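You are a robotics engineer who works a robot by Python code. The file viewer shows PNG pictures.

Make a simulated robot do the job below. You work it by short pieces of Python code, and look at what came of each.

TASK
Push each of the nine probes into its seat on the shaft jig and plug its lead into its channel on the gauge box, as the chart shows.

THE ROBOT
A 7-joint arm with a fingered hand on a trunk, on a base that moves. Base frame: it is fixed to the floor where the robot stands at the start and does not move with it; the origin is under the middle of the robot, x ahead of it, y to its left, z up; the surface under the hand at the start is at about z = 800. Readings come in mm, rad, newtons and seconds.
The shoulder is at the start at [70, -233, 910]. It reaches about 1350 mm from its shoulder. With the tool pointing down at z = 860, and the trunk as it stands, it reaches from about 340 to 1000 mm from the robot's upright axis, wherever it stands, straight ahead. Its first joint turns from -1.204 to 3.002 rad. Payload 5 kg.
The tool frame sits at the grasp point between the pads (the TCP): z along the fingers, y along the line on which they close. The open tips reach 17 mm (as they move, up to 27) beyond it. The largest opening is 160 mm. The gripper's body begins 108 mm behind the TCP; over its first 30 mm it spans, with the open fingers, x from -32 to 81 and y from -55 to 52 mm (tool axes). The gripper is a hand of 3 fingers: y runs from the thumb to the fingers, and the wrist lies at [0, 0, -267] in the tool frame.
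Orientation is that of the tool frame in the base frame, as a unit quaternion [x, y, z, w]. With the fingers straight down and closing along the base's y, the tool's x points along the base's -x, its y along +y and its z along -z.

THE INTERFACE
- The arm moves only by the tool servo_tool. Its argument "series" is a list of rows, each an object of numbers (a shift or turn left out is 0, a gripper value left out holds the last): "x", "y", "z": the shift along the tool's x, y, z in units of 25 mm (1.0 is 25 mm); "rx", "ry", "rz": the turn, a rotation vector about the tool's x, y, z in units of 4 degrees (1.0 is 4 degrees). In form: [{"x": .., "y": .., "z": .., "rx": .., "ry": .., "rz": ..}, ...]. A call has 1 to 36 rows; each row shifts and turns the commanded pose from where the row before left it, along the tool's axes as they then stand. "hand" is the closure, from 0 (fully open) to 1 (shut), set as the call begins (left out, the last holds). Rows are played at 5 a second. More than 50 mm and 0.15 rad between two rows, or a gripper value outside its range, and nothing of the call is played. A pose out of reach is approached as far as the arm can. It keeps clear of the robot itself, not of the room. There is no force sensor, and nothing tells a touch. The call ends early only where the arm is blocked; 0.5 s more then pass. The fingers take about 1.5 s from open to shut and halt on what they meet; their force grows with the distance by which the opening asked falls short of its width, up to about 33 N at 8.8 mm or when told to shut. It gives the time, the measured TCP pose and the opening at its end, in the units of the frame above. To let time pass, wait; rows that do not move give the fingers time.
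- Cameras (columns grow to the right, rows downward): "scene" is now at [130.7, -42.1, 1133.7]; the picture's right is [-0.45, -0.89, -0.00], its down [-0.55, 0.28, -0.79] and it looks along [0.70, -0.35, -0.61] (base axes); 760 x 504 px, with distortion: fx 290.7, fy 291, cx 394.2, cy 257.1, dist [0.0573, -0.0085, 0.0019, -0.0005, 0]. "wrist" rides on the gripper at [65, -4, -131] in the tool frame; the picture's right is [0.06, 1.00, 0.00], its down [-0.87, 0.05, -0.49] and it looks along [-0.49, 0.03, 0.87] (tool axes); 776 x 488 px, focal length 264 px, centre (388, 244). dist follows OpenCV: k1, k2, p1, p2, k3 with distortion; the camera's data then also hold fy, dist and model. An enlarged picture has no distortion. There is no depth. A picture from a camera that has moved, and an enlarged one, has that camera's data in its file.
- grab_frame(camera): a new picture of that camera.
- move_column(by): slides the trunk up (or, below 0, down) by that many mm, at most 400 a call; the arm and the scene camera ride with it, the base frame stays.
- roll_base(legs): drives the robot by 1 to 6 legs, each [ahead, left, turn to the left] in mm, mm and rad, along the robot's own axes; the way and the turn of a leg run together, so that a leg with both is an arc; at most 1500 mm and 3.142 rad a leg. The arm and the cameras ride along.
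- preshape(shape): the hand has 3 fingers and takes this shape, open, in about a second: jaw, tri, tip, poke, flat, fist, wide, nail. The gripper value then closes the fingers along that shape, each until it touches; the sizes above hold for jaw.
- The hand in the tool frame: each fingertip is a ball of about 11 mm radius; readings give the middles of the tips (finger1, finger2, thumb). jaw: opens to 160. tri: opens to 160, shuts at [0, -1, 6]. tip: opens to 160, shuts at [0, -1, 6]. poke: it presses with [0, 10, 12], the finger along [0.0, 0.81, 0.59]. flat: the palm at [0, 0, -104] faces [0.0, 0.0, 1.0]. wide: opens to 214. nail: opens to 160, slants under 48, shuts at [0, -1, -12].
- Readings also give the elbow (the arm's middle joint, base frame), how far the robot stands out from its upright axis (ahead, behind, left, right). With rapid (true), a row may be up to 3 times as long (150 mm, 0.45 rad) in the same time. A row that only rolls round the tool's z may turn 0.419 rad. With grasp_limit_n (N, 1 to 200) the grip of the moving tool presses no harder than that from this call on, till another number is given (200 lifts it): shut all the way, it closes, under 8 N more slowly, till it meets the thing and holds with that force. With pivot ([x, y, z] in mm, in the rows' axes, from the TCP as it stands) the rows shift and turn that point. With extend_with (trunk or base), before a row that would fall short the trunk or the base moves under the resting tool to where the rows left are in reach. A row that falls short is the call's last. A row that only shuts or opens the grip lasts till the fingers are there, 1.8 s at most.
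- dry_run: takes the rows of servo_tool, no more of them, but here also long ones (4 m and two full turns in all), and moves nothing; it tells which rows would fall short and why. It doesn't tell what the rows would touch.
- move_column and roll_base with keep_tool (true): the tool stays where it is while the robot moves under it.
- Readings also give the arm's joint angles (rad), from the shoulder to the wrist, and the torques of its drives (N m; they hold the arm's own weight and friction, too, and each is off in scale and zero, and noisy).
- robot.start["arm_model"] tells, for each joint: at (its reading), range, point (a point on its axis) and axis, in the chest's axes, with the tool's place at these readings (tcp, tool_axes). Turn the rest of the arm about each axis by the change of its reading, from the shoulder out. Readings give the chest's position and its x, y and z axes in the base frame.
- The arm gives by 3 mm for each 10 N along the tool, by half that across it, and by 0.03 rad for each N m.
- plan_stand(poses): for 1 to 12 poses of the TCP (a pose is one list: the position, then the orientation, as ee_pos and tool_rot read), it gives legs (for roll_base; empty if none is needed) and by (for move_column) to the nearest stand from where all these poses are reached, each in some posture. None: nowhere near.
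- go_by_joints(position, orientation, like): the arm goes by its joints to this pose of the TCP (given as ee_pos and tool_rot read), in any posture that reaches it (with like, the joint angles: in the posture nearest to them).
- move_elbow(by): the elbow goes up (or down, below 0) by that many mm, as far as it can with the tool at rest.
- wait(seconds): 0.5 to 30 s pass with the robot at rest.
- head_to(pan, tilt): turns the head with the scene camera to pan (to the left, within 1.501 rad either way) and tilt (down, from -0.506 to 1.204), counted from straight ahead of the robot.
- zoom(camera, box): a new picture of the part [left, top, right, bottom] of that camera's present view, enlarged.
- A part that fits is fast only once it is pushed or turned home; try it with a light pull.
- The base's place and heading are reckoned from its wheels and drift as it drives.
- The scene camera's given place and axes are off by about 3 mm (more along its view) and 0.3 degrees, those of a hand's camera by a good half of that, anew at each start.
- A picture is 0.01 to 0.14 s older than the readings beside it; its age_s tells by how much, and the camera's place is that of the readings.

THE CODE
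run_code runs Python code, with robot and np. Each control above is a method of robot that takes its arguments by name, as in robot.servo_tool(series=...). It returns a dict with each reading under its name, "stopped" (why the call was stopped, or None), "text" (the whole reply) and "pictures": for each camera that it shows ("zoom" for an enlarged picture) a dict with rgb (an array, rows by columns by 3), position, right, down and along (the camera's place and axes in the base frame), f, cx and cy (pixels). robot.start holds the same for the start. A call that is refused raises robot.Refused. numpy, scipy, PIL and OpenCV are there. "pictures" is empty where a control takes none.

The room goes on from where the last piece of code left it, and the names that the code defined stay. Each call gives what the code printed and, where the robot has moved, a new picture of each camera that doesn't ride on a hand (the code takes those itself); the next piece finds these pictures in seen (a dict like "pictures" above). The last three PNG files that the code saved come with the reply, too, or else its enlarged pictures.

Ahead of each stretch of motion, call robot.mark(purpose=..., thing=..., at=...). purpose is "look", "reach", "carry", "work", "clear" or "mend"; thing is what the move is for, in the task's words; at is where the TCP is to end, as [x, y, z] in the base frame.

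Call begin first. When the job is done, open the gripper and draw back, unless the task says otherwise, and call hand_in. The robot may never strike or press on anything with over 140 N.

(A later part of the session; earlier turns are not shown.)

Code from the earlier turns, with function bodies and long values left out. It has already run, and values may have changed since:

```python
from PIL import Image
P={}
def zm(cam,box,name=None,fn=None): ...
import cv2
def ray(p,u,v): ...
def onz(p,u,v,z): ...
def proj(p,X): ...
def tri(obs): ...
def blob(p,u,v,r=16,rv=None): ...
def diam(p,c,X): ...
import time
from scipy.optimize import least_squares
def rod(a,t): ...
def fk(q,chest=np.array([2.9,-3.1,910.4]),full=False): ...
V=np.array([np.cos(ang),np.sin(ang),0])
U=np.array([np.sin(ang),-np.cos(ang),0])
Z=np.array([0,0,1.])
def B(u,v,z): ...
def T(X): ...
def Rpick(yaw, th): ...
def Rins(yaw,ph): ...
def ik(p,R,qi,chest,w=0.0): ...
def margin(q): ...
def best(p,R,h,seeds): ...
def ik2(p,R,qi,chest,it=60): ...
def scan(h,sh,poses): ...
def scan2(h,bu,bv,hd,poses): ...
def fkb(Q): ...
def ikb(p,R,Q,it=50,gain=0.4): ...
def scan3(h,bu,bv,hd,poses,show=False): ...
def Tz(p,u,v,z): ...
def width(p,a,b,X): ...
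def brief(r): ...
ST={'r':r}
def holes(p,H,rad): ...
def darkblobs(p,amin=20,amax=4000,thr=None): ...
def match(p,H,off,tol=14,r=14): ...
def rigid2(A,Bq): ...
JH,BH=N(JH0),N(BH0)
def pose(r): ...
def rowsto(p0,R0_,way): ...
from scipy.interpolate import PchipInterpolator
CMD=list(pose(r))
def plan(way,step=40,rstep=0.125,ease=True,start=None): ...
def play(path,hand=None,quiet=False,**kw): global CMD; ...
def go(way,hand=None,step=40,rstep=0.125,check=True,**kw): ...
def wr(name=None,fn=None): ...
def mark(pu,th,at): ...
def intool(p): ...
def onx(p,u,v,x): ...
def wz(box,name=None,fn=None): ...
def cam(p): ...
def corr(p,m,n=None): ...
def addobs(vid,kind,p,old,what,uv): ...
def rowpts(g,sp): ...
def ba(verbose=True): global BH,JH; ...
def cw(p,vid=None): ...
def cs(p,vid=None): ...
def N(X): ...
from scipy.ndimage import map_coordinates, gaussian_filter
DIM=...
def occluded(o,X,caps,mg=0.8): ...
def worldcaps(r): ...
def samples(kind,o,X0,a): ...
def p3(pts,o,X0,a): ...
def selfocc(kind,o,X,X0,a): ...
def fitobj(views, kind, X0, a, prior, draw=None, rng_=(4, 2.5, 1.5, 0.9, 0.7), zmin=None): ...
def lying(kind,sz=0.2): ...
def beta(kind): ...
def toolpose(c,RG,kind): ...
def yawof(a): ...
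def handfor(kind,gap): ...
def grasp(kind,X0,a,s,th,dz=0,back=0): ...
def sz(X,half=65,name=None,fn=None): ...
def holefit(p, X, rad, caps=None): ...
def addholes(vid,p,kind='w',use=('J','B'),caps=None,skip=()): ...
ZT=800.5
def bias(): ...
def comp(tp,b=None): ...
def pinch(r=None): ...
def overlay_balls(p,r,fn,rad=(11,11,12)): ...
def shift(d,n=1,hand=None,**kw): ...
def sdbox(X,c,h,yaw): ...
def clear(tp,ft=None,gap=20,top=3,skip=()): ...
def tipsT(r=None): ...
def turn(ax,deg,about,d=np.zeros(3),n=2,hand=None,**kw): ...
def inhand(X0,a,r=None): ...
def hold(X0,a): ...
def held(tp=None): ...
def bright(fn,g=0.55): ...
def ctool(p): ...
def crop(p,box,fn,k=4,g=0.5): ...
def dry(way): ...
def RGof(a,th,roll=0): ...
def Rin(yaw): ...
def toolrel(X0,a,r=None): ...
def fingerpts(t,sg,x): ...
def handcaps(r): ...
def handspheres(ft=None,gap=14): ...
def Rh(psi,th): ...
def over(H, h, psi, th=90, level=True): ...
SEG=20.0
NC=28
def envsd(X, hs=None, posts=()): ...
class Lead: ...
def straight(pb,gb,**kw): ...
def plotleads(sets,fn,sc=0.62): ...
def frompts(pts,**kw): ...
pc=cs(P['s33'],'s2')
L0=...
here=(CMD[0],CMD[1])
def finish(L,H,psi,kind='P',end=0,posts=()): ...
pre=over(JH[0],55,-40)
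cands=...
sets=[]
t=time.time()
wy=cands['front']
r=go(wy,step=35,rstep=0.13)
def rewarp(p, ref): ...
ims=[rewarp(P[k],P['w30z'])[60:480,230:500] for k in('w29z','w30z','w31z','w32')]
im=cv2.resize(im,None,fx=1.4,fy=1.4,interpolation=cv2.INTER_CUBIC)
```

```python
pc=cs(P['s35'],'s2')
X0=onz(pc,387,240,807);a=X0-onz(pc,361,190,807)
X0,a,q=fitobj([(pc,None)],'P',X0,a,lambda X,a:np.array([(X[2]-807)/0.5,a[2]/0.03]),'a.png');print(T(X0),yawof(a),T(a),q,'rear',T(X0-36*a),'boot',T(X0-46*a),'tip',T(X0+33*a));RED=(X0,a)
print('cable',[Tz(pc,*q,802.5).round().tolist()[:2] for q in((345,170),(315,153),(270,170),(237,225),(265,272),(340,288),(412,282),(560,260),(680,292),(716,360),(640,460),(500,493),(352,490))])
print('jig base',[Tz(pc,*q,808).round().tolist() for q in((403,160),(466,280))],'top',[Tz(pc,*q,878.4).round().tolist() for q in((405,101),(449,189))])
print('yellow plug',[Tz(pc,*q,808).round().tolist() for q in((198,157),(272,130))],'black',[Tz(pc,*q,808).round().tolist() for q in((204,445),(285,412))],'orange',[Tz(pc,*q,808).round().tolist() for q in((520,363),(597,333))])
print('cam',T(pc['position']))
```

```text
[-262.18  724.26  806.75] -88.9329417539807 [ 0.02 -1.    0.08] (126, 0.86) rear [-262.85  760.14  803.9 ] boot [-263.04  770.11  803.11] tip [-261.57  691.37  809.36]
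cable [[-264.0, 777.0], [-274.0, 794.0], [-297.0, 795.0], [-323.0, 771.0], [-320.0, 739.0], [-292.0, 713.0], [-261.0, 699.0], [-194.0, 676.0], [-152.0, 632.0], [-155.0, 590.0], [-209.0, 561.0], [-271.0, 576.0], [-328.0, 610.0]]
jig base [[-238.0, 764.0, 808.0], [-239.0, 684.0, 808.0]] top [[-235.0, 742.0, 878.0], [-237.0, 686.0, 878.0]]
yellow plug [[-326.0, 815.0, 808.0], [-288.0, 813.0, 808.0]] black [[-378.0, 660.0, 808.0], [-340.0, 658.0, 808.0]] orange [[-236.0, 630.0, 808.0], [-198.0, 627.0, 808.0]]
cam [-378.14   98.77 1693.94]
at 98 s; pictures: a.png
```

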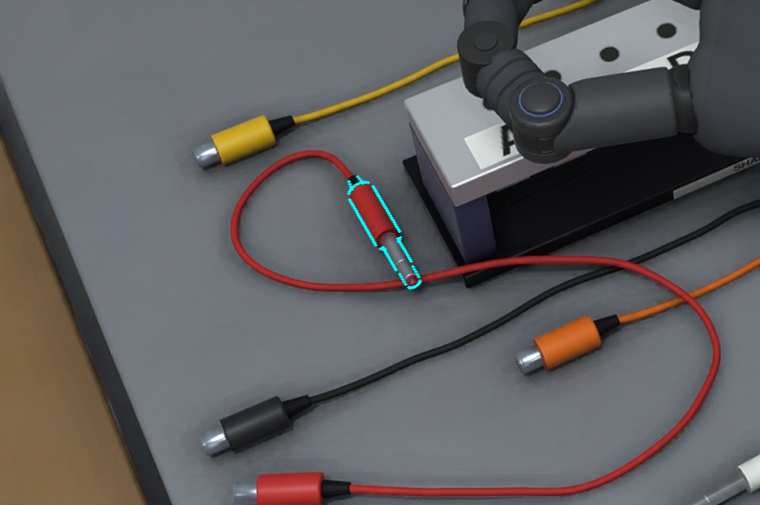

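```python
F2=np.array([-15,21.5,-12.5]);FT23=[[15,21.5,-12.5],[-15,21.5,-12.5],[0,-23,-12.8]]
def byf2(u,v,z,psi,th=0):
    R=Rh(psi,th);return B(u,v,z)-R@F2,R
push=[byf2(-244,759,820.5,-68),byf2(-262,759,820.5,-60),byf2(-283,756,820.5,-45),byf2(-300,747,820.5,-30)]
for tp in push: print(clear(tp,FT23))
wy=[(B(-235,745,965),Rh(-52,50)),byf2(-246,761,915,-68),byf2(-245,760,860,-68)]
print(dry(wy+push))
mark('mend','red probe',push[-1][0])
r=go(wy,hand=1-23/160,grasp_limit_n=200,step=30,rstep=0.13);print(tipsT())
p=wz([270,120,510,330],'w36z','a.png');wr('w36','b.png')
```

```text
[(1.7, 'jig', 'f2tip'), (9.0, 'table', 'f1tip'), (115.2, 'chart', 'f1k1')]
[(9.0, 'table', 'f1tip'), (10.2, 'jig', 'f2d'), (132.8, 'chart', 'f2k1')]
[(9.0, 'table', 'f1tip'), (23.8, 'jig', 'f2k1'), (153.7, 'chart', 'f2k1')]
[(9.0, 'table', 'f1tip'), (41.6, 'jig', 'f2k1'), (175.6, 'chart', 'f2k1')]
would fall short: row 2, 3, 4, 5, 6, 7 (row 2: joint 5, 7 at its end (1 is at the shoulder); short by 45.0 mm and 0.559 rad; another posture of the arm reaches the last pose; with extend_with the robot looks for a place from which the rows are in reach)
fingertips at the last pose, as now bent (base frame): [[816.0, 60.0, 823.0], [793.0, 41.0, 823.0], [795.0, 62.0, 824.0]]
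would fall short: row 10, 11, 12, 13, 14 (row 10: joint 5, 7 at its end (1 is at the shoulder); short by 4.0 mm and 0.07 rad; another posture of the arm reaches the last pose; with extend_with the robot looks for a place from which the rows are in reach)
fingertips at the last pose, as now bent (base frame): [[826.0, -11.0, 862.0], [796.0, -11.0, 862.0], [810.0, 3.0, 863.0]]
Traceback (most recent call last):
  File "code66", line 10, in <module>
    r=go(wy,hand=1-23/160,grasp_limit_n=200,step=30,rstep=0.13);print(tipsT())
  File "code20", line 37, in go
    if 'every row is in reach' not in t: print(t);raise RuntimeError('reach')
                                                  ^^^^^^^^^^^^^^^^^^^^^^^^^^^
RuntimeError: reach
at 98 s; pictures: scene
```

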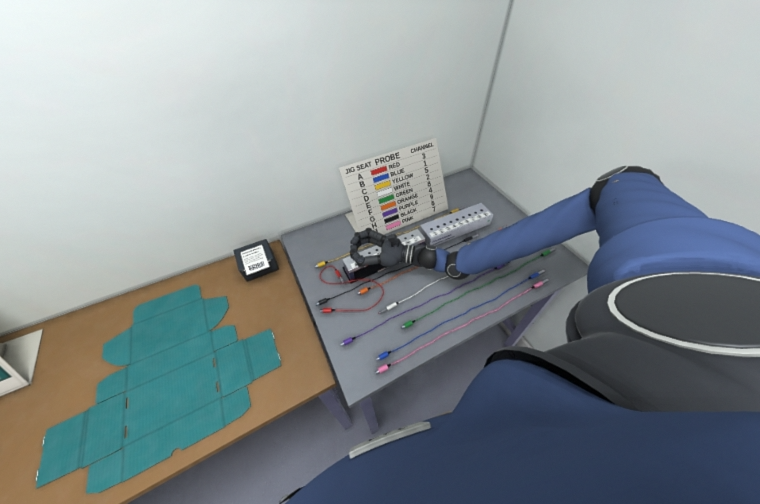

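```python
push=[byf2(-244,760,820.5,-28),byf2(-262,758,820.5,-28),byf2(-283,753,820.5,-25),byf2(-298,744,820.5,-20)]
for tp in push: print(clear(tp,FT23))
wy=[(B(-235,735,965),Rh(-33,50)),byf2(-246,761,915,-28),byf2(-245,761,860,-28)]
print(dry(wy+push))
r=go(wy,hand=1-23/160,grasp_limit_n=200,step=30,rstep=0.13);print(tipsT())
p=wz([270,120,510,330],'w36z','a.png');wr('w36','b.png')
```

```text
[(1.7, 'jig', 'f2tip'), (9.0, 'table', 'f1tip'), (120.9, 'chart', 'f2k1')]
[(9.0, 'table', 'f1tip'), (14.0, 'jig', 'f2d'), (137.5, 'chart', 'f2k1')]
[(9.0, 'table', 'f1tip'), (29.7, 'jig', 'f2k1'), (159.2, 'chart', 'f2k1')]
[(9.0, 'table', 'f1tip'), (43.2, 'jig', 'f2k1'), (177.7, 'chart', 'f2k1')]
every row is in reach
fingertips at the last pose, as now bent (base frame): [[807.0, 61.0, 823.0], [787.0, 38.0, 823.0], [786.0, 59.0, 824.0]]
t 101.8 T [-269.2  747.1  848.8] err [-0.8 -2.   1.3] erot [-0.02 -0.32 -0.01] open 22.5 q [1.25, 0.54, -1.66, 1.52, -1.3, -0.26, 3.01] trunk 60.0
[[-271.8, 774.0, 861.3], [-244.8, 758.6, 860.8], [-280.1, 726.0, 861.6]]
at 102 s; pictures: scene, a.png, b.png
```

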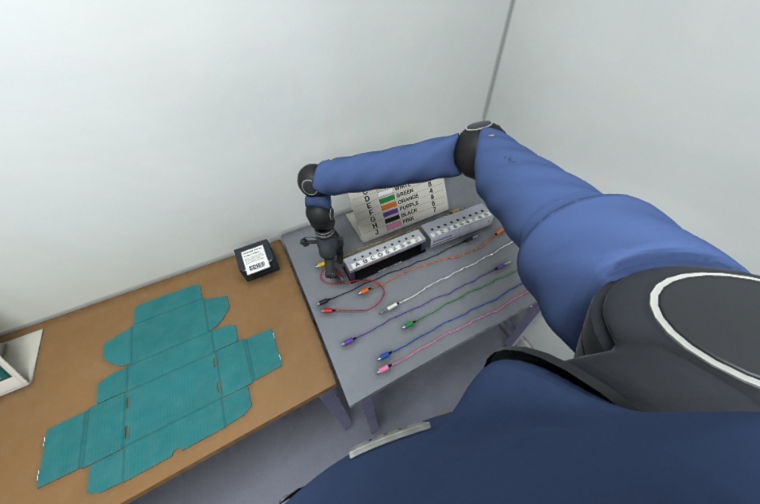

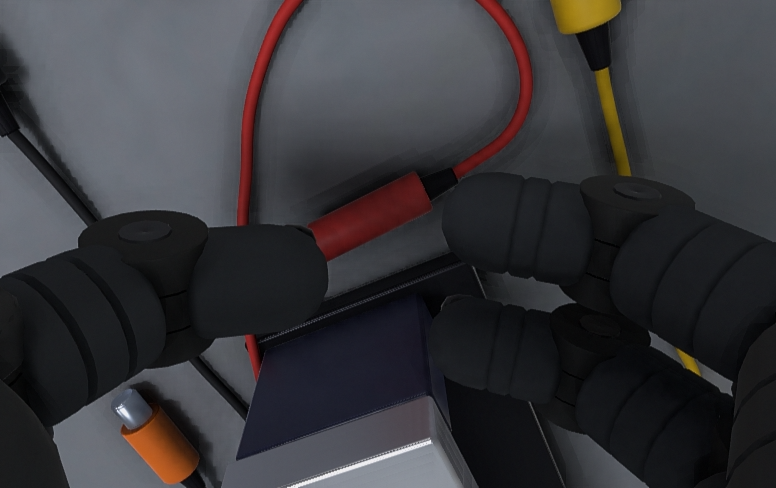

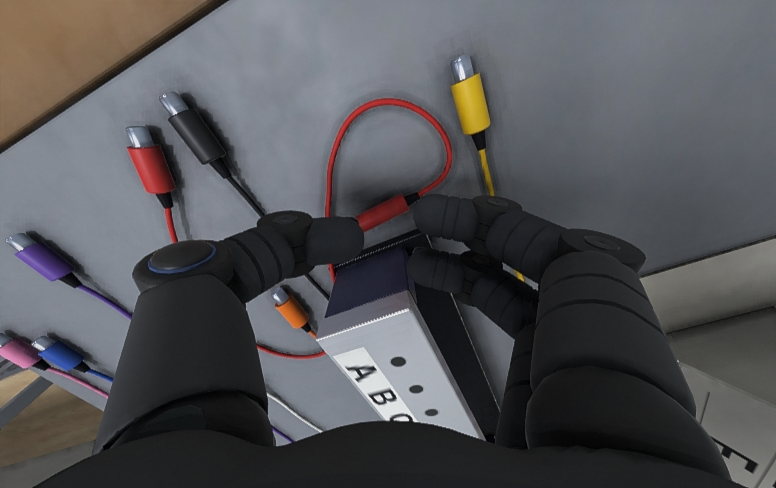

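```python
pc=cw(P['w36z']);print('rear',Tz(pc,424,192,806),'boot',Tz(pc,456,175,805),'base corner',Tz(pc,472,264,808),'post top corner',Tz(pc,430,400,864))
p=wz([360,330,480,440],'w36h');addholes('w36',p,use=('J',),caps=worldcaps(ST['r']))
b=(B(-0.5,-1.5,2.2),np.eye(3))
r=play(plan([comp(byf2(-244.5,760,821,-28),b)],step=16)+plan([comp(t,b) for t in push[1:]],step=9,start=comp(byf2(-244.5,760,821,-28),b)));print(tipsT())
p=wz([270,120,510,330],'w37z','a.png')
```

```text
rear [-263.67  756.87  806.  ] boot [-264.28  767.47  805.  ] base corner [-235.96  761.62  808.  ] post top corner [-235.56  742.97  864.  ]
J [(0, [-0.5, -1.0], 4.49), (1, [-0.5, -0.9], 4.48), (2, [-0.6, -0.8], 4.47)]
t 105.0 T [-320.8  727.6  806.1] err [-1.8 -2.9  0.3] erot [-0.16  0.   -0.05] open 22.5 q [1.21, 0.46, -1.69, 1.49, -1.26, -0.3, 2.91] trunk 60.0
[[-327.1, 753.8, 818.5], [-298.2, 742.3, 818.0], [-328.6, 705.2, 819.1]]
at 105 s; pictures: scene, a.png
```

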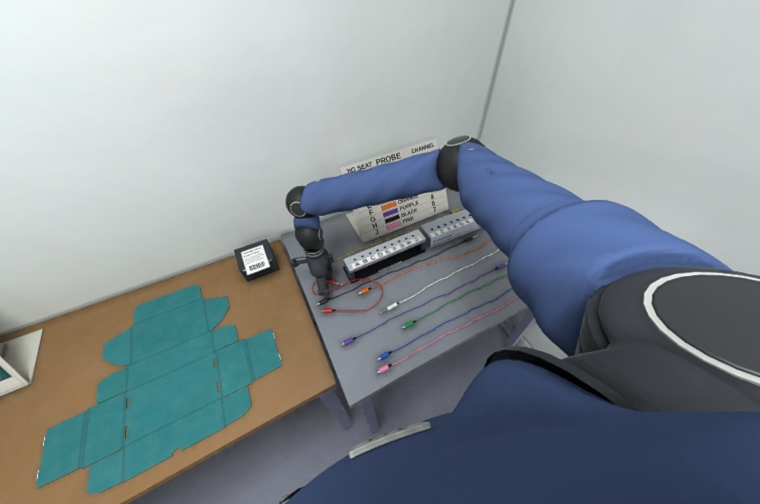

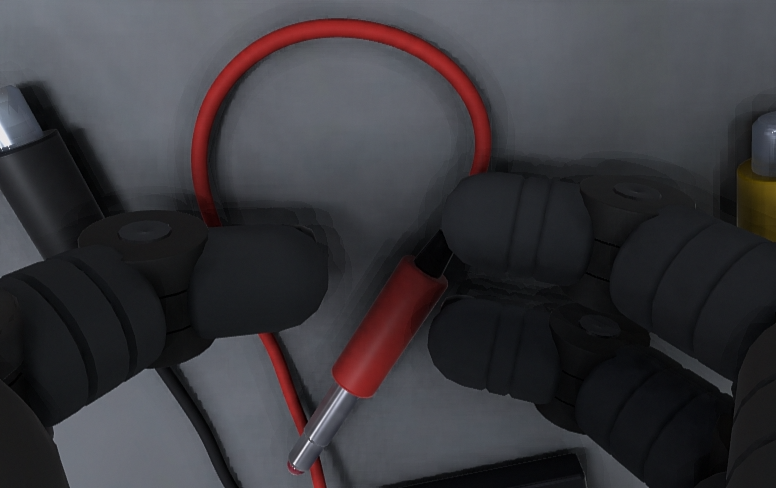

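```python
pc=cw(P['w37z']);X0=onz(pc,356,383,807);a=X0-onz(pc,424,270,807)
X0,a,q=fitobj([(pc,worldcaps(ST['r']))],'P',X0,a,lambda X,a:np.array([(X[2]-18*a[2]-807)/0.5,a[2]/0.02]),'a.png');print(T(X0),yawof(a),T(a),q,'mid',T(X0-18*a));RED=(X0,a)
n=np.cross(Z,a)
for q_ in((200,180),(210,220),(270,340),(290,400),(305,440),(318,480)):
    Y=onz(pc,*q_,802.5);print(T(Y).round(),'s',(-(Y-X0)@a).round(),'n',((Y-X0)@n).round())
for psi in(-25,-30,-35,-45): print(psi,clear((B(-290,729,801),Rh(psi,0)),FT23),dry([(B(-290,729,806),Rh(psi,0))])[:60])
```

```text
[-285.83  709.45  804.81] -47.59013540359982 [ 0.67 -0.73  0.12] (120, 0.89) mid [-297.89  722.65  802.73]
[-349.  694.  802.] s 31.0 n -57.0
[-339.  692.  802.] s 23.0 n -51.0
[-303.  693.  802.] s -0.0 n -24.0
[-283.  691.  802.] s -15.0 n -11.0
[-268.  689.  802.] s -26.0 n -0.0
[-252.  688.  802.] s -39.0 n 11.0
-25 [(2.0, 'table', 'f1tip'), (11.1, 'jig', 'f2k1'), (148.7, 'chart', 'f2k1')] every row is in reach
fingertips at the last pose, as now be
-30 [(2.0, 'table', 'f1tip'), (8.9, 'jig', 'f2k1'), (147.7, 'chart', 'f2k1')] every row is in reach
fingertips at the last pose, as now be
-35 [(2.0, 'table', 'f1tip'), (6.5, 'jig', 'f2p'), (147.0, 'chart', 'f2k1')] every row is in reach
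fingertips at the last pose, as now be
-45 [(-2.6, 'jig', 'f2k2'), (2.0, 'table', 'f1tip'), (147.2, 'chart', 'f2k1')] would fall short: row 1 (row 1: joint 5, 7 at its end (1 is
at 105 s; pictures: scene, a.png
```

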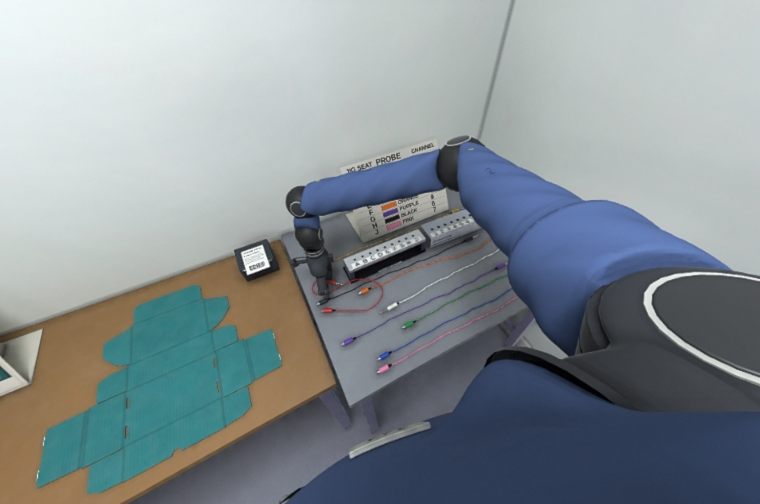

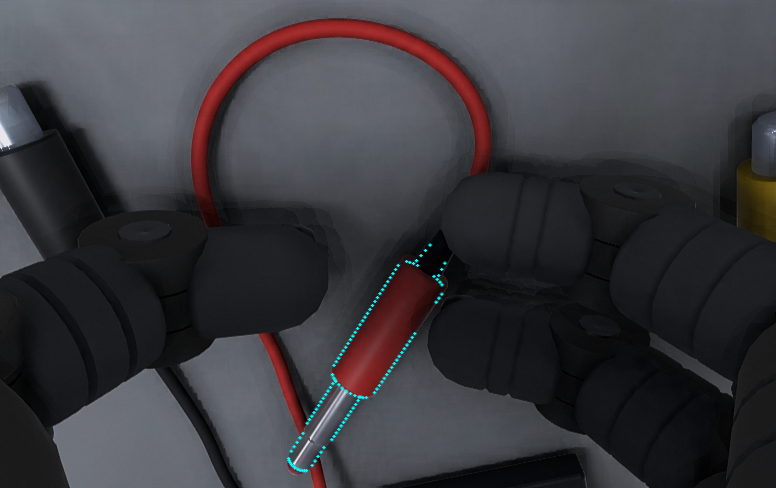

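```python
import inspect
src=inspect.getsource(fitobj) if False else None
_ls=least_squares
def fitobj(views,kind,X0,a,prior,draw=None,rng_=(4,2.5,1.5,0.9,0.7),zmin=None):
    X0=np.array(X0,float);a=np.array(a,float)/np.linalg.norm(a)
    ims=[gaussian_filter(np.sqrt(p['rgb'].astype(float)+4)*16,(1.0,1.0,0)) for p,c in views]
    for rg in rng_:
        M=[]
        for (p,caps),im in zip(views,ims):
            o=np.array(p['position']);pts,nr=samples(kind,o,X0,a);X,rad,tan=p3(pts,o,X0,a)
            uv=proj(p,X);tg=proj(p,X+np.where(nr[:,None]==0,a,tan)*0.2)-uv;tg/=np.linalg.norm(tg,axis=1)[:,None];n2=np.c_[-tg[:,1],tg[:,0]]
            sc=p['f']/((X0-o)@p['along']);h,w_=im.shape[:2]
            ok=~selfocc(kind,o,X,X0,a)&(uv[:,0]>5)&(uv[:,0]<w_-5)&(uv[:,1]>5)&(uv[:,1]<h-5)
            if caps: ok&=~occluded(o,X,caps)
            if zmin is not None: ok&=X[:,2]>zmin
            ts=np.arange(-rg*sc-1,rg*sc+1.01,0.5);Q=uv[:,None]+n2[:,None]*ts[None,:,None]
            val=np.stack([map_coordinates(im[...,c],[Q[...,1],Q[...,0]],order=1,mode='nearest') for c in range(3)],-1)
            g=np.gradient(val,axis=1);gm=g.mean(-1,keepdims=True);g=np.sqrt(4*((g-gm)**2).sum(-1)+3*gm[...,0]**2)
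            gw=g*np.exp(-0.5*(ts/(rg*sc*0.8))**2);i=gw.argmax(1);ii=np.arange(len(i));st=g[ii,i];ok&=(st>1.0)&(i>0)&(i<len(ts)-1)
            i=np.clip(i,1,len(ts)-2);y0,y1,y2=g[ii,i-1],g[ii,i],g[ii,i+1];off=np.clip(0.5*(y0-y2)/np.minimum(y0-2*y1+y2,-1e-6),-1,1)
            tgt=uv+n2*(ts[i]+off*0.5)[:,None];M.append((p,o,pts[ok],n2[ok],tgt[ok],sc,np.clip(st[ok]/5,0.3,1)))
        b1_=np.cross(a,[0.3,0.2,0.9] if abs(a[2])<0.8 else [1,0,0]);b1_/=np.linalg.norm(b1_);b2_=np.cross(a,b1_);fs=max(1,rg)
        def un(x): aa=a+b1_*x[3]/30+b2_*x[4]/30;return X0+x[:3],aa/np.linalg.norm(aa)
        def raw(x):
            Xn,an=un(x);return np.concatenate([((proj(p,p3(pts,o,Xn,an)[0])-tgt)*n2).sum(1)/sc/0.25*wt_ for p,o,pts,n2,tgt,sc,wt_ in M if len(pts)])
        def f(x):
            e=raw(x);return np.r_[np.sign(e)*fs*np.sqrt(np.log1p((e/fs)**2))*0.4,np.atleast_1d(prior(*un(x)))]
        s=least_squares(f,np.zeros(5));e=raw(s.x);X0,a=un(s.x)
    n=len(e);q=np.mean(np.abs(e)<1.2);ST['res']=(M,e)
    if draw:
        outs=[]
        for (p,caps),m in zip(views,M):
            im=np.clip((p['rgb']/255.)**0.7*265,0,255).astype(np.uint8);o=np.array(p['position']);uv=proj(p,p3(m[2],o,X0,a)[0])
            for u_,v_ in uv: cv2.circle(im,(int(round(u_*8)),int(round(v_*8))),8,(0,255,255),-1,cv2.LINE_AA,3)
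            outs.append(im)
        H=max(i.shape[0] for i in outs);Image.fromarray(np.hstack([np.pad(i,((0,H-i.shape[0]),(0,0),(0,0))) for i in outs])).save(draw)
    return X0,a,(n,round(float(q),2))
def lying(kind,sz=0.2,pitch=0.0): return lambda X,a:np.array([(X[2]-a[2]*DIM[kind]['L']/2-ZT-DIM[kind]['r'])/sz,(a[2]-pitch)/0.005])
X0,a,q=fitobj([(pc,worldcaps(ST['r']))],'P',*RED,lying('P',.3,0.03));print(T(X0),yawof(a),T(a),q,'mid',T(X0-18*a));RED=(X0,a)
c=X0-18*a;c[2]=807.5
b=(B(-1.3,-2.4,1.2),np.eye(3))
mark('reach','red probe',c-Z*6)
r=go([comp((CMD[0]*0.5+c*0.5+Z*2,Rh(-28,0)),b),comp((c,Rh(-35,0)),b)],hand=1-27/160,step=10,rstep=0.08);print(tipsT(),T(c))
p=wz([290,150,490,310],'w38z');pc=cw(p)
X0,a,q=fitobj([(pc,worldcaps(ST['r']))],'P',*RED,lying('P',.3,0.03),'a.png');print(T(X0),yawof(a),T(a),q,'mid',toolrel(X0-18*a,a))
```

```text
[-288.14  710.67  807.48] -46.24973640872693 [ 0.69 -0.72  0.03] (115, 0.72) mid [-300.58  723.67  806.93]
t 106.5 T [-300.6  726.   805.8] err [-1.3 -0.  -0.5] erot [-0.19  0.43  1.88] open 25.9 q [0.99, 0.49, -1.31, 1.46, -1.46, -0.5, 3.02] trunk 60.0
[[-300.4, 754.0, 817.6], [-274.9, 737.7, 817.4], [-314.1, 705.6, 818.4]] [-300.58  723.67  807.5 ]
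[-288.14  709.25  807.52] -46.72682631123989 [ 0.69 -0.73  0.03] (130, 0.85) mid (array([-2.1 , -3.05, -1.17]), array([-0.97, -0.23, -0.03]))
at 107 s; pictures: scene, a.png
```

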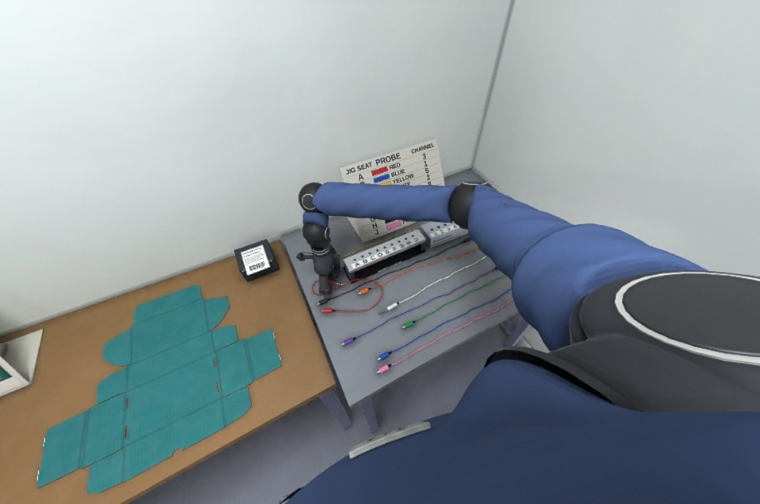

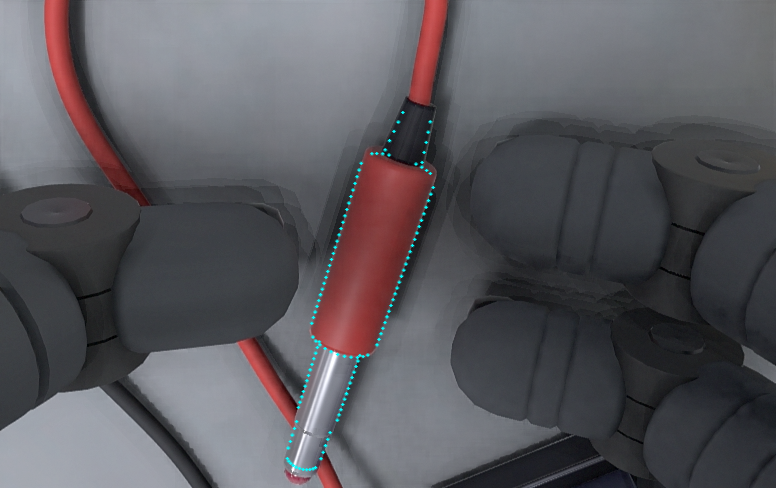

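```python
def setP(r_=6.4,L_=36.5,rs=4.0,rn=3.5,st=30.0,rb=(2.4,3.3),cf=0.3,cr=0.5):
    DIM['P']=dict(r=r_,L=L_,secs=[(-L_+2,-1.5,r_,r_),(2,18,rs,rs),(21.5,28.5,rn,rn),(-L_-9,-L_-2,*rb)],rings=[(-cf,r_-cf,1),(-L_+cr,r_-cr,-1),(st,rn,1)],ball=(st,2.9),tip=st+3,solid=[(-L_,0,r_),(0,19.5,rs),(19.5,st,rn),(-L_-10,-L_,2.8)])
def secres(kind,X0,a):
    M,e=ST['res'];p,o,pts,n2,tgt,sc,wt_=M[0];X,rad,tan=p3(pts,o,X0,a);uv=proj(p,X);out={}
    D=DIM[kind];isring=np.zeros(len(pts),bool)
    for j,(s,r_,sg) in enumerate(D['rings']):
        m=(np.abs(pts[:,0]-s)<1e-6);isring|=m
        if m.sum()>3: g=((proj(p,X[m]+a)-uv[m])*n2[m]).sum(1);out['ring%d'%j]=round(float(np.median(((tgt[m]-uv[m])*n2[m]).sum(1)/g)),2)
    for j,(s0_,s1_,r0,r1) in enumerate(D['secs']):
        m=(pts[:,0]>=s0_-1e-6)&(pts[:,0]<=s1_+1e-6)&~isring;v=[]
        for sg in(1,-1):
            mm=m&(pts[:,2]*sg>0)
            if mm.sum()>2: g=((proj(p,X[mm]+rad[mm])-uv[mm])*n2[mm]).sum(1);v.append(np.median(((tgt[mm]-uv[mm])*n2[mm]).sum(1)/g))
        if len(v)==2: out['sec%d'%j]=round(float(np.mean(v)),2)
    return out
setP();ZT=800.3
inits={'w3p':(288.5,596.9,-0.5),'w5z':(288,597.9,-0.5),'w10z':(286.6,585,-5.7),'w15z':(286,584,-11.5),'w17z':(287.7,573.5,-3.7),'w22z':(286.1,573.5,-8.1),'w25z':(285.7,574.4,-10.1),'w26z':(286,575,-10.1),'w28z':(286.5,575.4,-10.1)}
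for k,(u_,v_,yw) in inits.items():
    aa=np.cos(np.radians(yw))*U+np.sin(np.radians(yw))*V
    X1,a1_,q=fitobj([(cw(P[k]),worldcaps(P[k]['r']))],'P',B(u_,v_,806.8),aa,lying('P',0.02),rng_=(2,1.2,0.9));print(k,T(X1).round(1),q,secres('P',X1,a1_))
```

```text
w3p [287.4 595.7 806.7] (133, 0.91) {'ring0': 0.08, 'ring1': 0.55, 'ring2': -0.23, 'sec0': 0.01, 'sec1': -0.05, 'sec2': 0.03, 'sec3': 0.23}
w5z [287.5 597.1 806.7] (115, 0.95) {'ring0': 0.15, 'ring1': -0.01, 'ring2': -0.24, 'sec0': 0.12, 'sec2': 0.1, 'sec3': 0.17}
w10z [286.  584.3 806.7] (113, 0.94) {'ring0': 0.2, 'ring1': -0.02, 'ring2': -0.21, 'sec0': 0.1, 'sec2': 0.09, 'sec3': 0.3}
w15z [285.8 583.3 806.7] (102, 0.94) {'ring0': 0.07, 'ring1': -0.04, 'sec0': 0.01, 'sec1': -0.02, 'sec3': 0.22}
w17z [287.3 572.6 806.7] (109, 0.93) {'ring0': 0.18, 'ring1': -0.12, 'ring2': -0.1, 'sec0': 0.15, 'sec1': 0.04, 'sec2': 0.11, 'sec3': 0.02}
w22z [285.5 572.8 806.7] (105, 0.9) {'ring0': 0.25, 'ring1': -0.13, 'ring2': -0.1, 'sec0': 0.14, 'sec2': 0.12, 'sec3': 0.13}
w25z [285.3 574.2 806.7] (129, 0.92) {'ring0': 0.09, 'ring1': 0.1, 'ring2': -0.37, 'sec0': 0.0, 'sec1': -0.07, 'sec2': 0.02, 'sec3': 0.1}
w26z [285.8 576.3 806.7] (115, 0.93) {'ring0': -0.02, 'ring1': 0.08, 'sec0': 0.01, 'sec1': -0.08, 'sec2': 0.02, 'sec3': 0.32}
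w28z [286.8 575.4 806.7] (109, 0.91) {'ring0': 0.09, 'ring1': -0.14, 'sec0': 0.06, 'sec1': -0.04, 'sec3': 0.36}
at 107 s; pictures: none, as the robot has not moved
```

```python
setP(6.45,36.5,4.0,3.55,29.7,(2.6,3.5))
X0,a,q=fitobj([(cw(P['w38z']),worldcaps(ST['r']))],'P',*RED,lying('P',.1,0.03));RED=(X0,a)
c=X0-18.3*a;c[2]=800.0
pt,Rt=pose(ST['r']);c=c+Rt[:,1]*0.7
d=c-pt;print(T(d),ST['r']['joint torques'])
p0,R=CMD;R1=Rh(-33,0)
r=play([(p0+d*np.array([.7,.7,.3]),R1),(p0+d*np.array([1,1,.7]),R1),(p0+d,R1)]);print(tipsT(),r['joint torques'])
p=wz([290,150,490,310],'w39z');X0,a,q=fitobj([(cw(p),worldcaps(ST['r']))],'P',*RED,lying('P',.1,0.03),'a.png');print(q,toolrel(X0-18.3*a,a))
```

```text
[ 0.49 -3.1  -5.8 ] [44.12, 3.61, 16.23, 6.34, 0.01, 0.18, -0.23]
t 107.5 T [-301.8  722.6  802.3] err [-3.  -0.3  1.8] erot [-0.2   0.43  1.69] open 25.9 q [1.04, 0.5, -1.42, 1.48, -1.4, -0.44, 3.01] trunk 60.0
[[-302.5, 750.6, 814.1], [-276.5, 735.1, 813.9], [-314.6, 701.8, 814.9]] [42.95, 3.48, 16.76, 5.88, 0.04, 0.27, -0.31]
(128, 0.83) (array([-2.47,  0.3 , -4.46]), array([-0.96, -0.26, -0.03]))
at 108 s; pictures: scene, a.png
```

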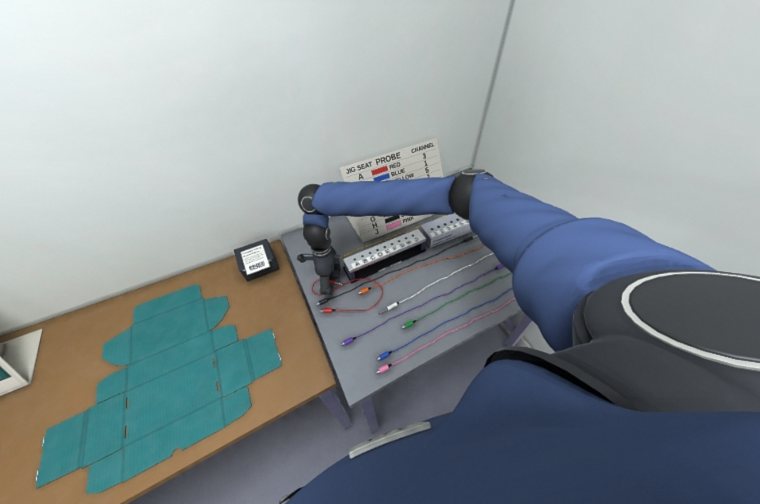

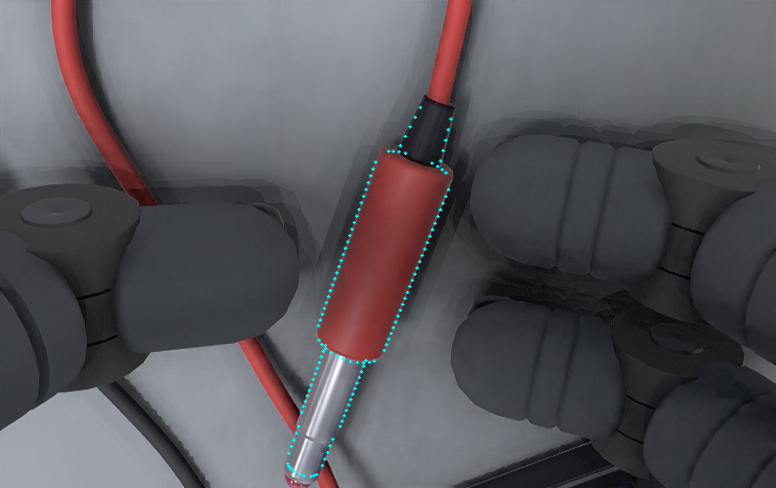

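```python
pt,Rt=pose(ST['r'])
r=shift(-Rt[:,0]*2.5-Z*3.0,1);print(tipsT(),r['joint torques'])
p=wz([290,150,490,310],'w40z');X0,a,q=fitobj([(cw(p),worldcaps(ST['r']))],'P',X0,a,lying('P',.1,0.04),'a.png');print(q,toolrel(X0-18.3*a,a))
```

```text
t 108.7 T [-298.8  720.4  798.5] err [-2.1 -1.2  1. ] erot [-0.27  0.52  1.8 ] open 25.9 q [1.06, 0.51, -1.45, 1.48, -1.38, -0.42, 3.01] trunk 60.0
[[-299.5, 748.4, 810.3], [-273.5, 732.9, 810.0], [-311.6, 699.5, 811.1]] [42.33, 4.34, 15.9, 4.17, 0.06, 0.11, -0.23]
(126, 0.87) (array([ 1.11,  1.64, -8.26]), array([-0.96, -0.27, -0.04]))
at 109 s; pictures: scene, a.png
```

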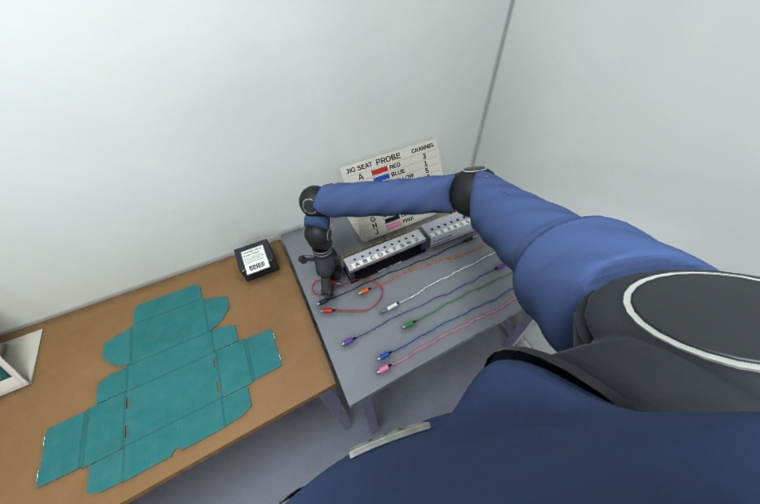

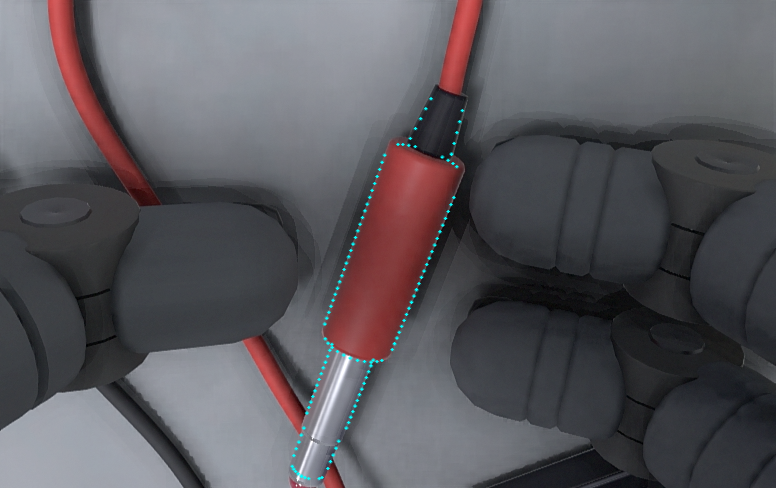

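```python
r=shift(np.zeros(3),1,hand=1.0,grasp_limit_n=3);print(tipsT(),r['fingertips'],r['joint torques'])
BOX=[320,170,460,330]
p=wz(BOX,'w41z')
def inhandfit(p,z0=-5.8,sz_=0.3,draw=None,kind='P',x0=None,sp=0.01,extra=()):
    rr=p['r'];pt,Rt=pose(rr);L=DIM[kind]['L']
    def pri(X,a):
        al=Rt.T@a;return np.array([((X-a*L/2-pt)@Rt[:,2]-z0)/sz_,al[2]/sp])
    X0,a,q=fitobj([(cw(p),worldcaps(rr))]+list(extra),kind,pt+Rt@np.array([-L/2 if x0 is None else x0,-1,z0]),-Rt[:,0],pri,draw)
    return X0,a,q
X0,a,q=inhandfit(p,-6,0.5,'a.png');print(q,toolrel(X0,a),secres('P',X0,a))
```

```text
t 110.0 T [-297.   720.3  799.5] err [-0.4 -1.4  2. ] erot [0.04 0.32 1.8 ] open 9.8 q [1.06, 0.51, -1.46, 1.48, -1.38, -0.43, 3.02] trunk 60.0
[[-300.9, 742.2, 812.1], [-280.1, 719.7, 811.1], [-308.1, 702.1, 812.3]] [[14.7, 16.7, -12.6], [-14.7, 8.2, -11.7], [0.1, -21.3, -12.7]] [42.31, 2.95, 15.19, 5.28, -0.08, 0.33, -0.29]
(95, 0.58) (array([-16.83,  -2.52,  -5.88]), array([-1.  , -0.02,  0.  ])) {'ring0': -0.01, 'ring1': 0.3, 'ring2': -0.35, 'sec0': 0.04, 'sec2': 0.18, 'sec3': 0.14}
at 110 s; pictures: scene, a.png
```

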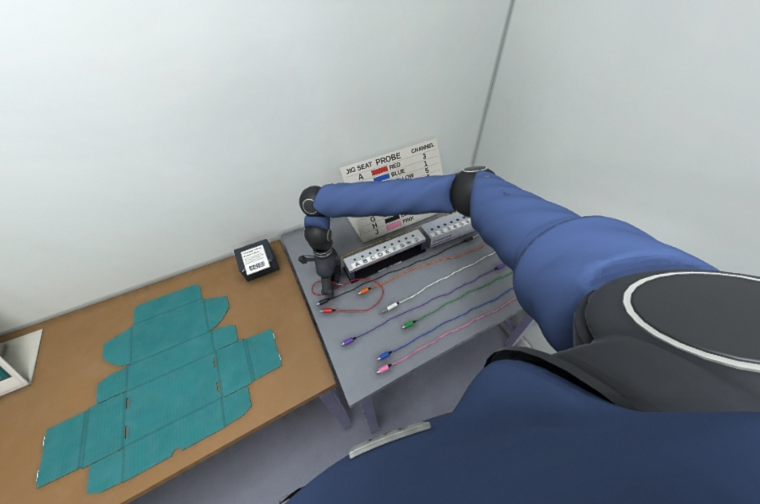

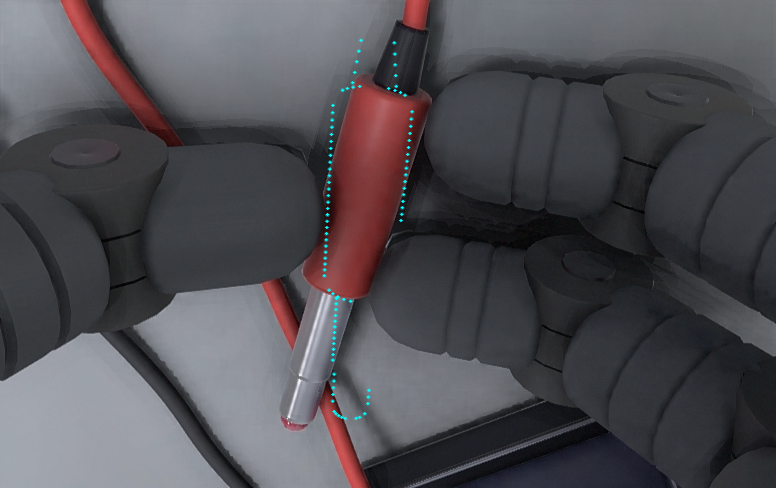

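```python
def inhandfit(p,z0=-5.8,sz_=0.3,draw=None,kind='P',init=None,sp=0.01,extra=(),pitch=0):
    rr=p['r'];pt,Rt=pose(rr);L=DIM[kind]['L'];init=init or ST['h']
    def pri(X,a):
        al=Rt.T@a;return np.array([((X-a*L/2-pt)@Rt[:,2]-z0)/sz_,(al[2]-pitch)/sp])
    X0,a,q=fitobj([(cw(p),worldcaps(rr))]+list(extra),kind,pt+Rt@init[0],Rt@init[1],pri,draw)
    return X0,a,q
ST['h']=(np.array([-17,-6.5,-6.]),np.array([-0.97,-0.24,0]))
X0,a,q=inhandfit(p,-6,0.3,None,pitch=-0.03);print(q,toolrel(X0,a),secres('P',X0,a));hold(X0,a)
mark('carry','red probe',JH[0]+Z*30)
r=play([(CMD[0]+Z*h,CMD[1]) for h in (8,16,24)]);print(r['fingertips'])
p=wz(BOX,'w42z');X0,a,q=inhandfit(p,-6,0.3,'a.png',pitch=-0.03);print(q,toolrel(X0,a),secres('P',X0,a))
```

```text
(97, 0.9) (array([-15.72,  -6.59,  -6.58]), array([-0.98, -0.21, -0.03])) {'ring0': -0.13, 'ring1': 0.21, 'ring2': 0.16, 'sec0': 0.15, 'sec1': 0.18, 'sec2': 0.11, 'sec3': 0.17}
t 111.1 T [-297.4  721.3  822.4] err [-0.7 -0.3  0.9] erot [0.13 0.39 1.8 ] open 9.2 q [1.02, 0.51, -1.35, 1.5, -1.46, -0.47, 3.03] trunk 60.0
[[15.2, 15.8, -11.5], [-15.0, 9.3, -12.6], [0.6, -18.8, -13.2]]
(95, 0.81) (array([-16.29,  -6.53,  -6.56]), array([-0.98, -0.18, -0.03])) {'ring0': -0.07, 'ring1': 0.18, 'ring2': 0.34, 'sec0': -0.0, 'sec1': 0.02, 'sec2': 0.16, 'sec3': 0.22}
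at 111 s; pictures: scene, a.png
```

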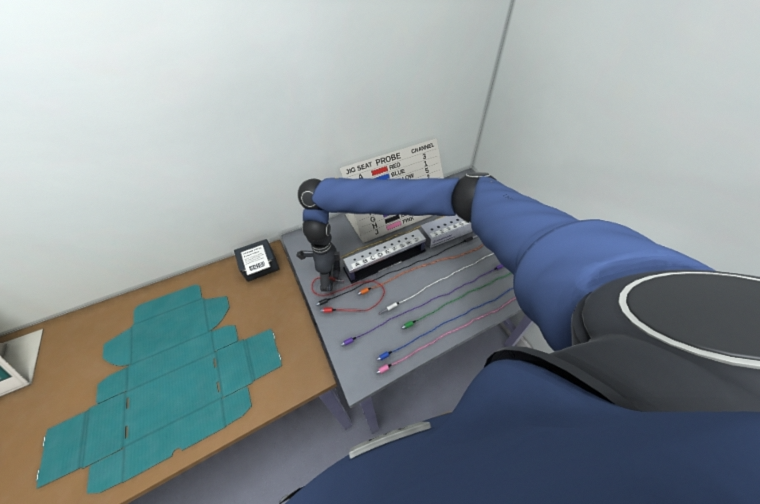

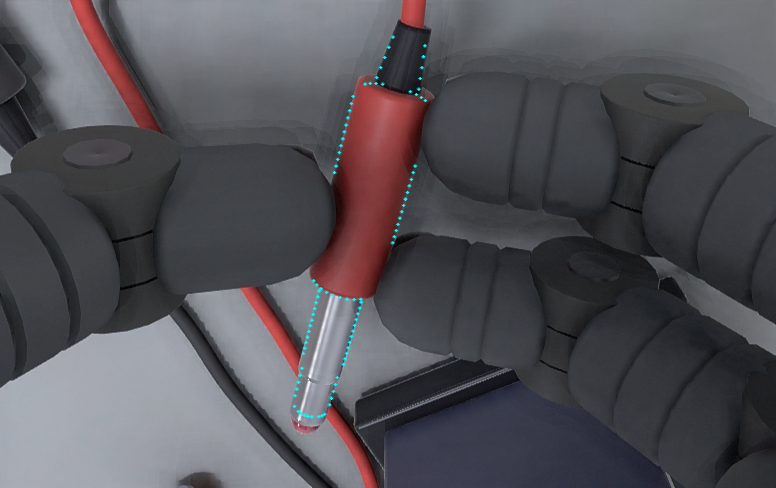

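```python
for pitch in(-0.03,-0.07):
    ST['h']=(np.array([-16.5,-6.5,-6-18*-pitch]),np.array([-0.98,-0.19,pitch]))
    X0,a,q=inhandfit(p,-6,0.2,'c.png',pitch=pitch,sp=0.06);print(q,toolrel(X0,a),secres('P',X0,a))
hold(X0,a)
pre=over(JH[0],33+10,-38);print(clear(over(JH[0],12,-38),ST['r']['fingertips']))
wy=[(B(-295,722,900),Rh(-30,8)),(B(-262,722,948),Rh(-33,45)),pre]
for tp in plan(wy,step=35,rstep=0.135): print(clear(tp,ST['r']['fingertips'],top=1),end='')
print(dry(plan(wy,step=35,rstep=0.135)+[over(JH[0],12,-38)]))
```

```text
(98, 0.82) (array([-16.18,  -6.68,  -7.71]), array([-0.98, -0.19, -0.09])) {'ring0': -0.38, 'ring1': 0.23, 'ring2': 0.11, 'sec0': 0.01, 'sec1': -0.03, 'sec2': 0.05, 'sec3': 0.22}
(98, 0.84) (array([-16.11,  -6.67,  -7.75]), array([-0.98, -0.19, -0.1 ])) {'ring0': -0.34, 'ring1': 0.27, 'ring2': 0.04, 'sec0': 0.0, 'sec1': -0.04, 'sec2': 0.05, 'sec3': 0.23}
[(-8.2, 'jig', 'palm'), (27.0, 'table', 'wrist'), (92.9, 'box', 'wrist')]
[(13.8, 'jig', 'f2m')][(17.9, 'jig', 'f2k1')][(34.2, 'jig', 'f2k1')][(44.4, 'jig', 'f2k1')][(50.9, 'jig', 'f2tip')][(55.4, 'jig', 'f2tip')][(57.9, 'jig', 'f2tip')][(57.5, 'jig', 'f2tip')][(55.1, 'jig', 'f2tip')][(52.8, 'jig', 'f2tip')][(50.4, 'jig', 'f2tip')][(47.6, 'jig', 'f2tip')][(44.4, 'jig', 'f2tip')][(40.6, 'jig', 'f2tip')][(27.6, 'jig', 'palm')][(20.9, 'jig', 'palm')]every row is in reach
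fingertips at the last pose, as now bent (base frame): [[753.0, -75.0, 925.0], [755.0, -73.0, 895.0], [736.0, -49.0, 904.0]]
at 111 s; pictures: scene, c.png
```

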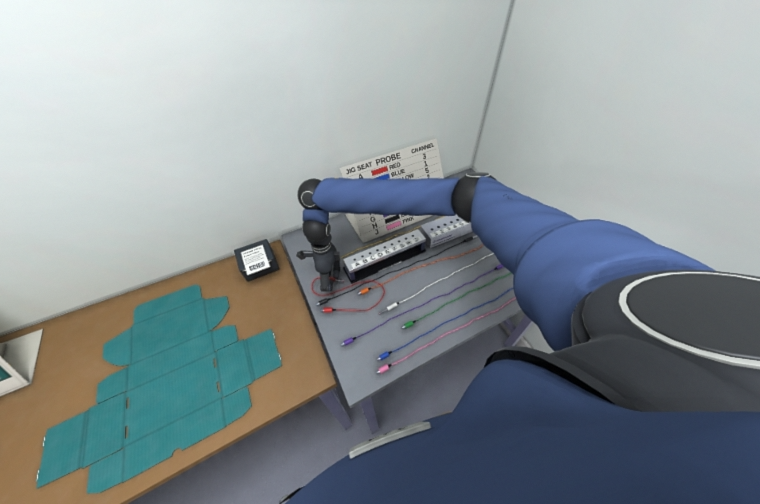

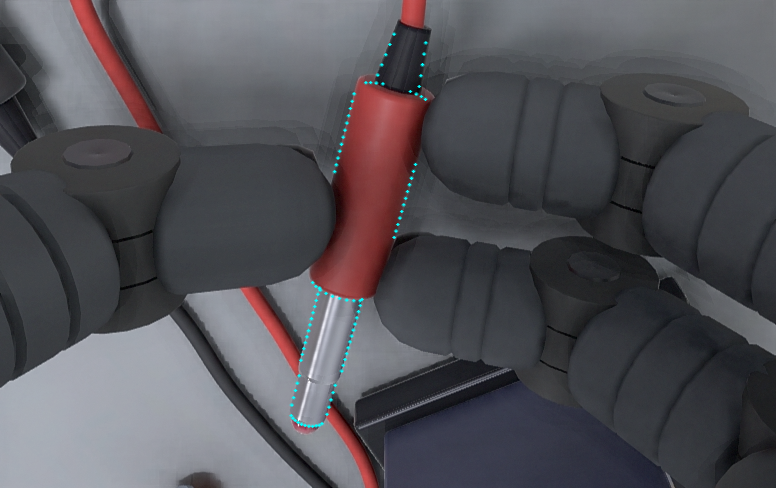

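```python
def over(H,h,psi,th=90,kind='P',hh=None):
    # h: height of the tip over the hole; only the roll is levelled
    X0,a=hh or ST['h'];R=Rh(psi,th)@rod(Z,-np.arctan2(-a[1],-a[0]))
    return H+Z*h-R@(X0+a*DIM[kind]['tip']),R
X0,a,q=inhandfit(p,-6.5,0.2,None,pitch=-0.06,sp=0.005);hold(X0,a);print(ST['h'])
pre=over(JH[0],10,-46);print(T(pre[1]@ST['h'][1]),clear(over(JH[0],-22,-46),ST['r']['fingertips']))
wy=[(B(-295,722,900),Rh(-30,8)),(B(-262,722,948),Rh(-35,45)),pre]
print(dry(plan(wy,step=35,rstep=0.135)+[over(JH[0],-22,-46)]))
r=go(wy,step=35,rstep=0.135);print(r['fingertips'])
wr('w43','a.png');p=wz([310,170,500,440],'w43z','b.png');sz(JH[0]+Z*10,63,'s43','c.png')
```

```text
(array([-16.12,  -6.66,  -7.63]), array([-0.98, -0.19, -0.06]))
[ 0.04 -0.04 -1.  ] [(3.6, 'jig', 'f2tip'), (48.6, 'table', 'pack'), (130.5, 'chart', 'f2k1')]
every row is in reach
fingertips at the last pose, as now bent (base frame): [[755.0, -74.0, 924.0], [755.0, -73.0, 894.0], [740.0, -46.0, 903.0]]
t 114.9 T [-204.3  733.7  938.5] err [-0.1  2.1  0.4] erot [-0.16  0.16  2.08] open 9.1 q [0.28, 0.95, -0.96, 1.71, 0.23, 0.36, 2.22] trunk 60.0
[[15.2, 15.8, -11.5], [-15.0, 9.3, -12.6], [0.6, -18.8, -13.2]]
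at 115 s; pictures: scene, a.png, b.png, c.png
```

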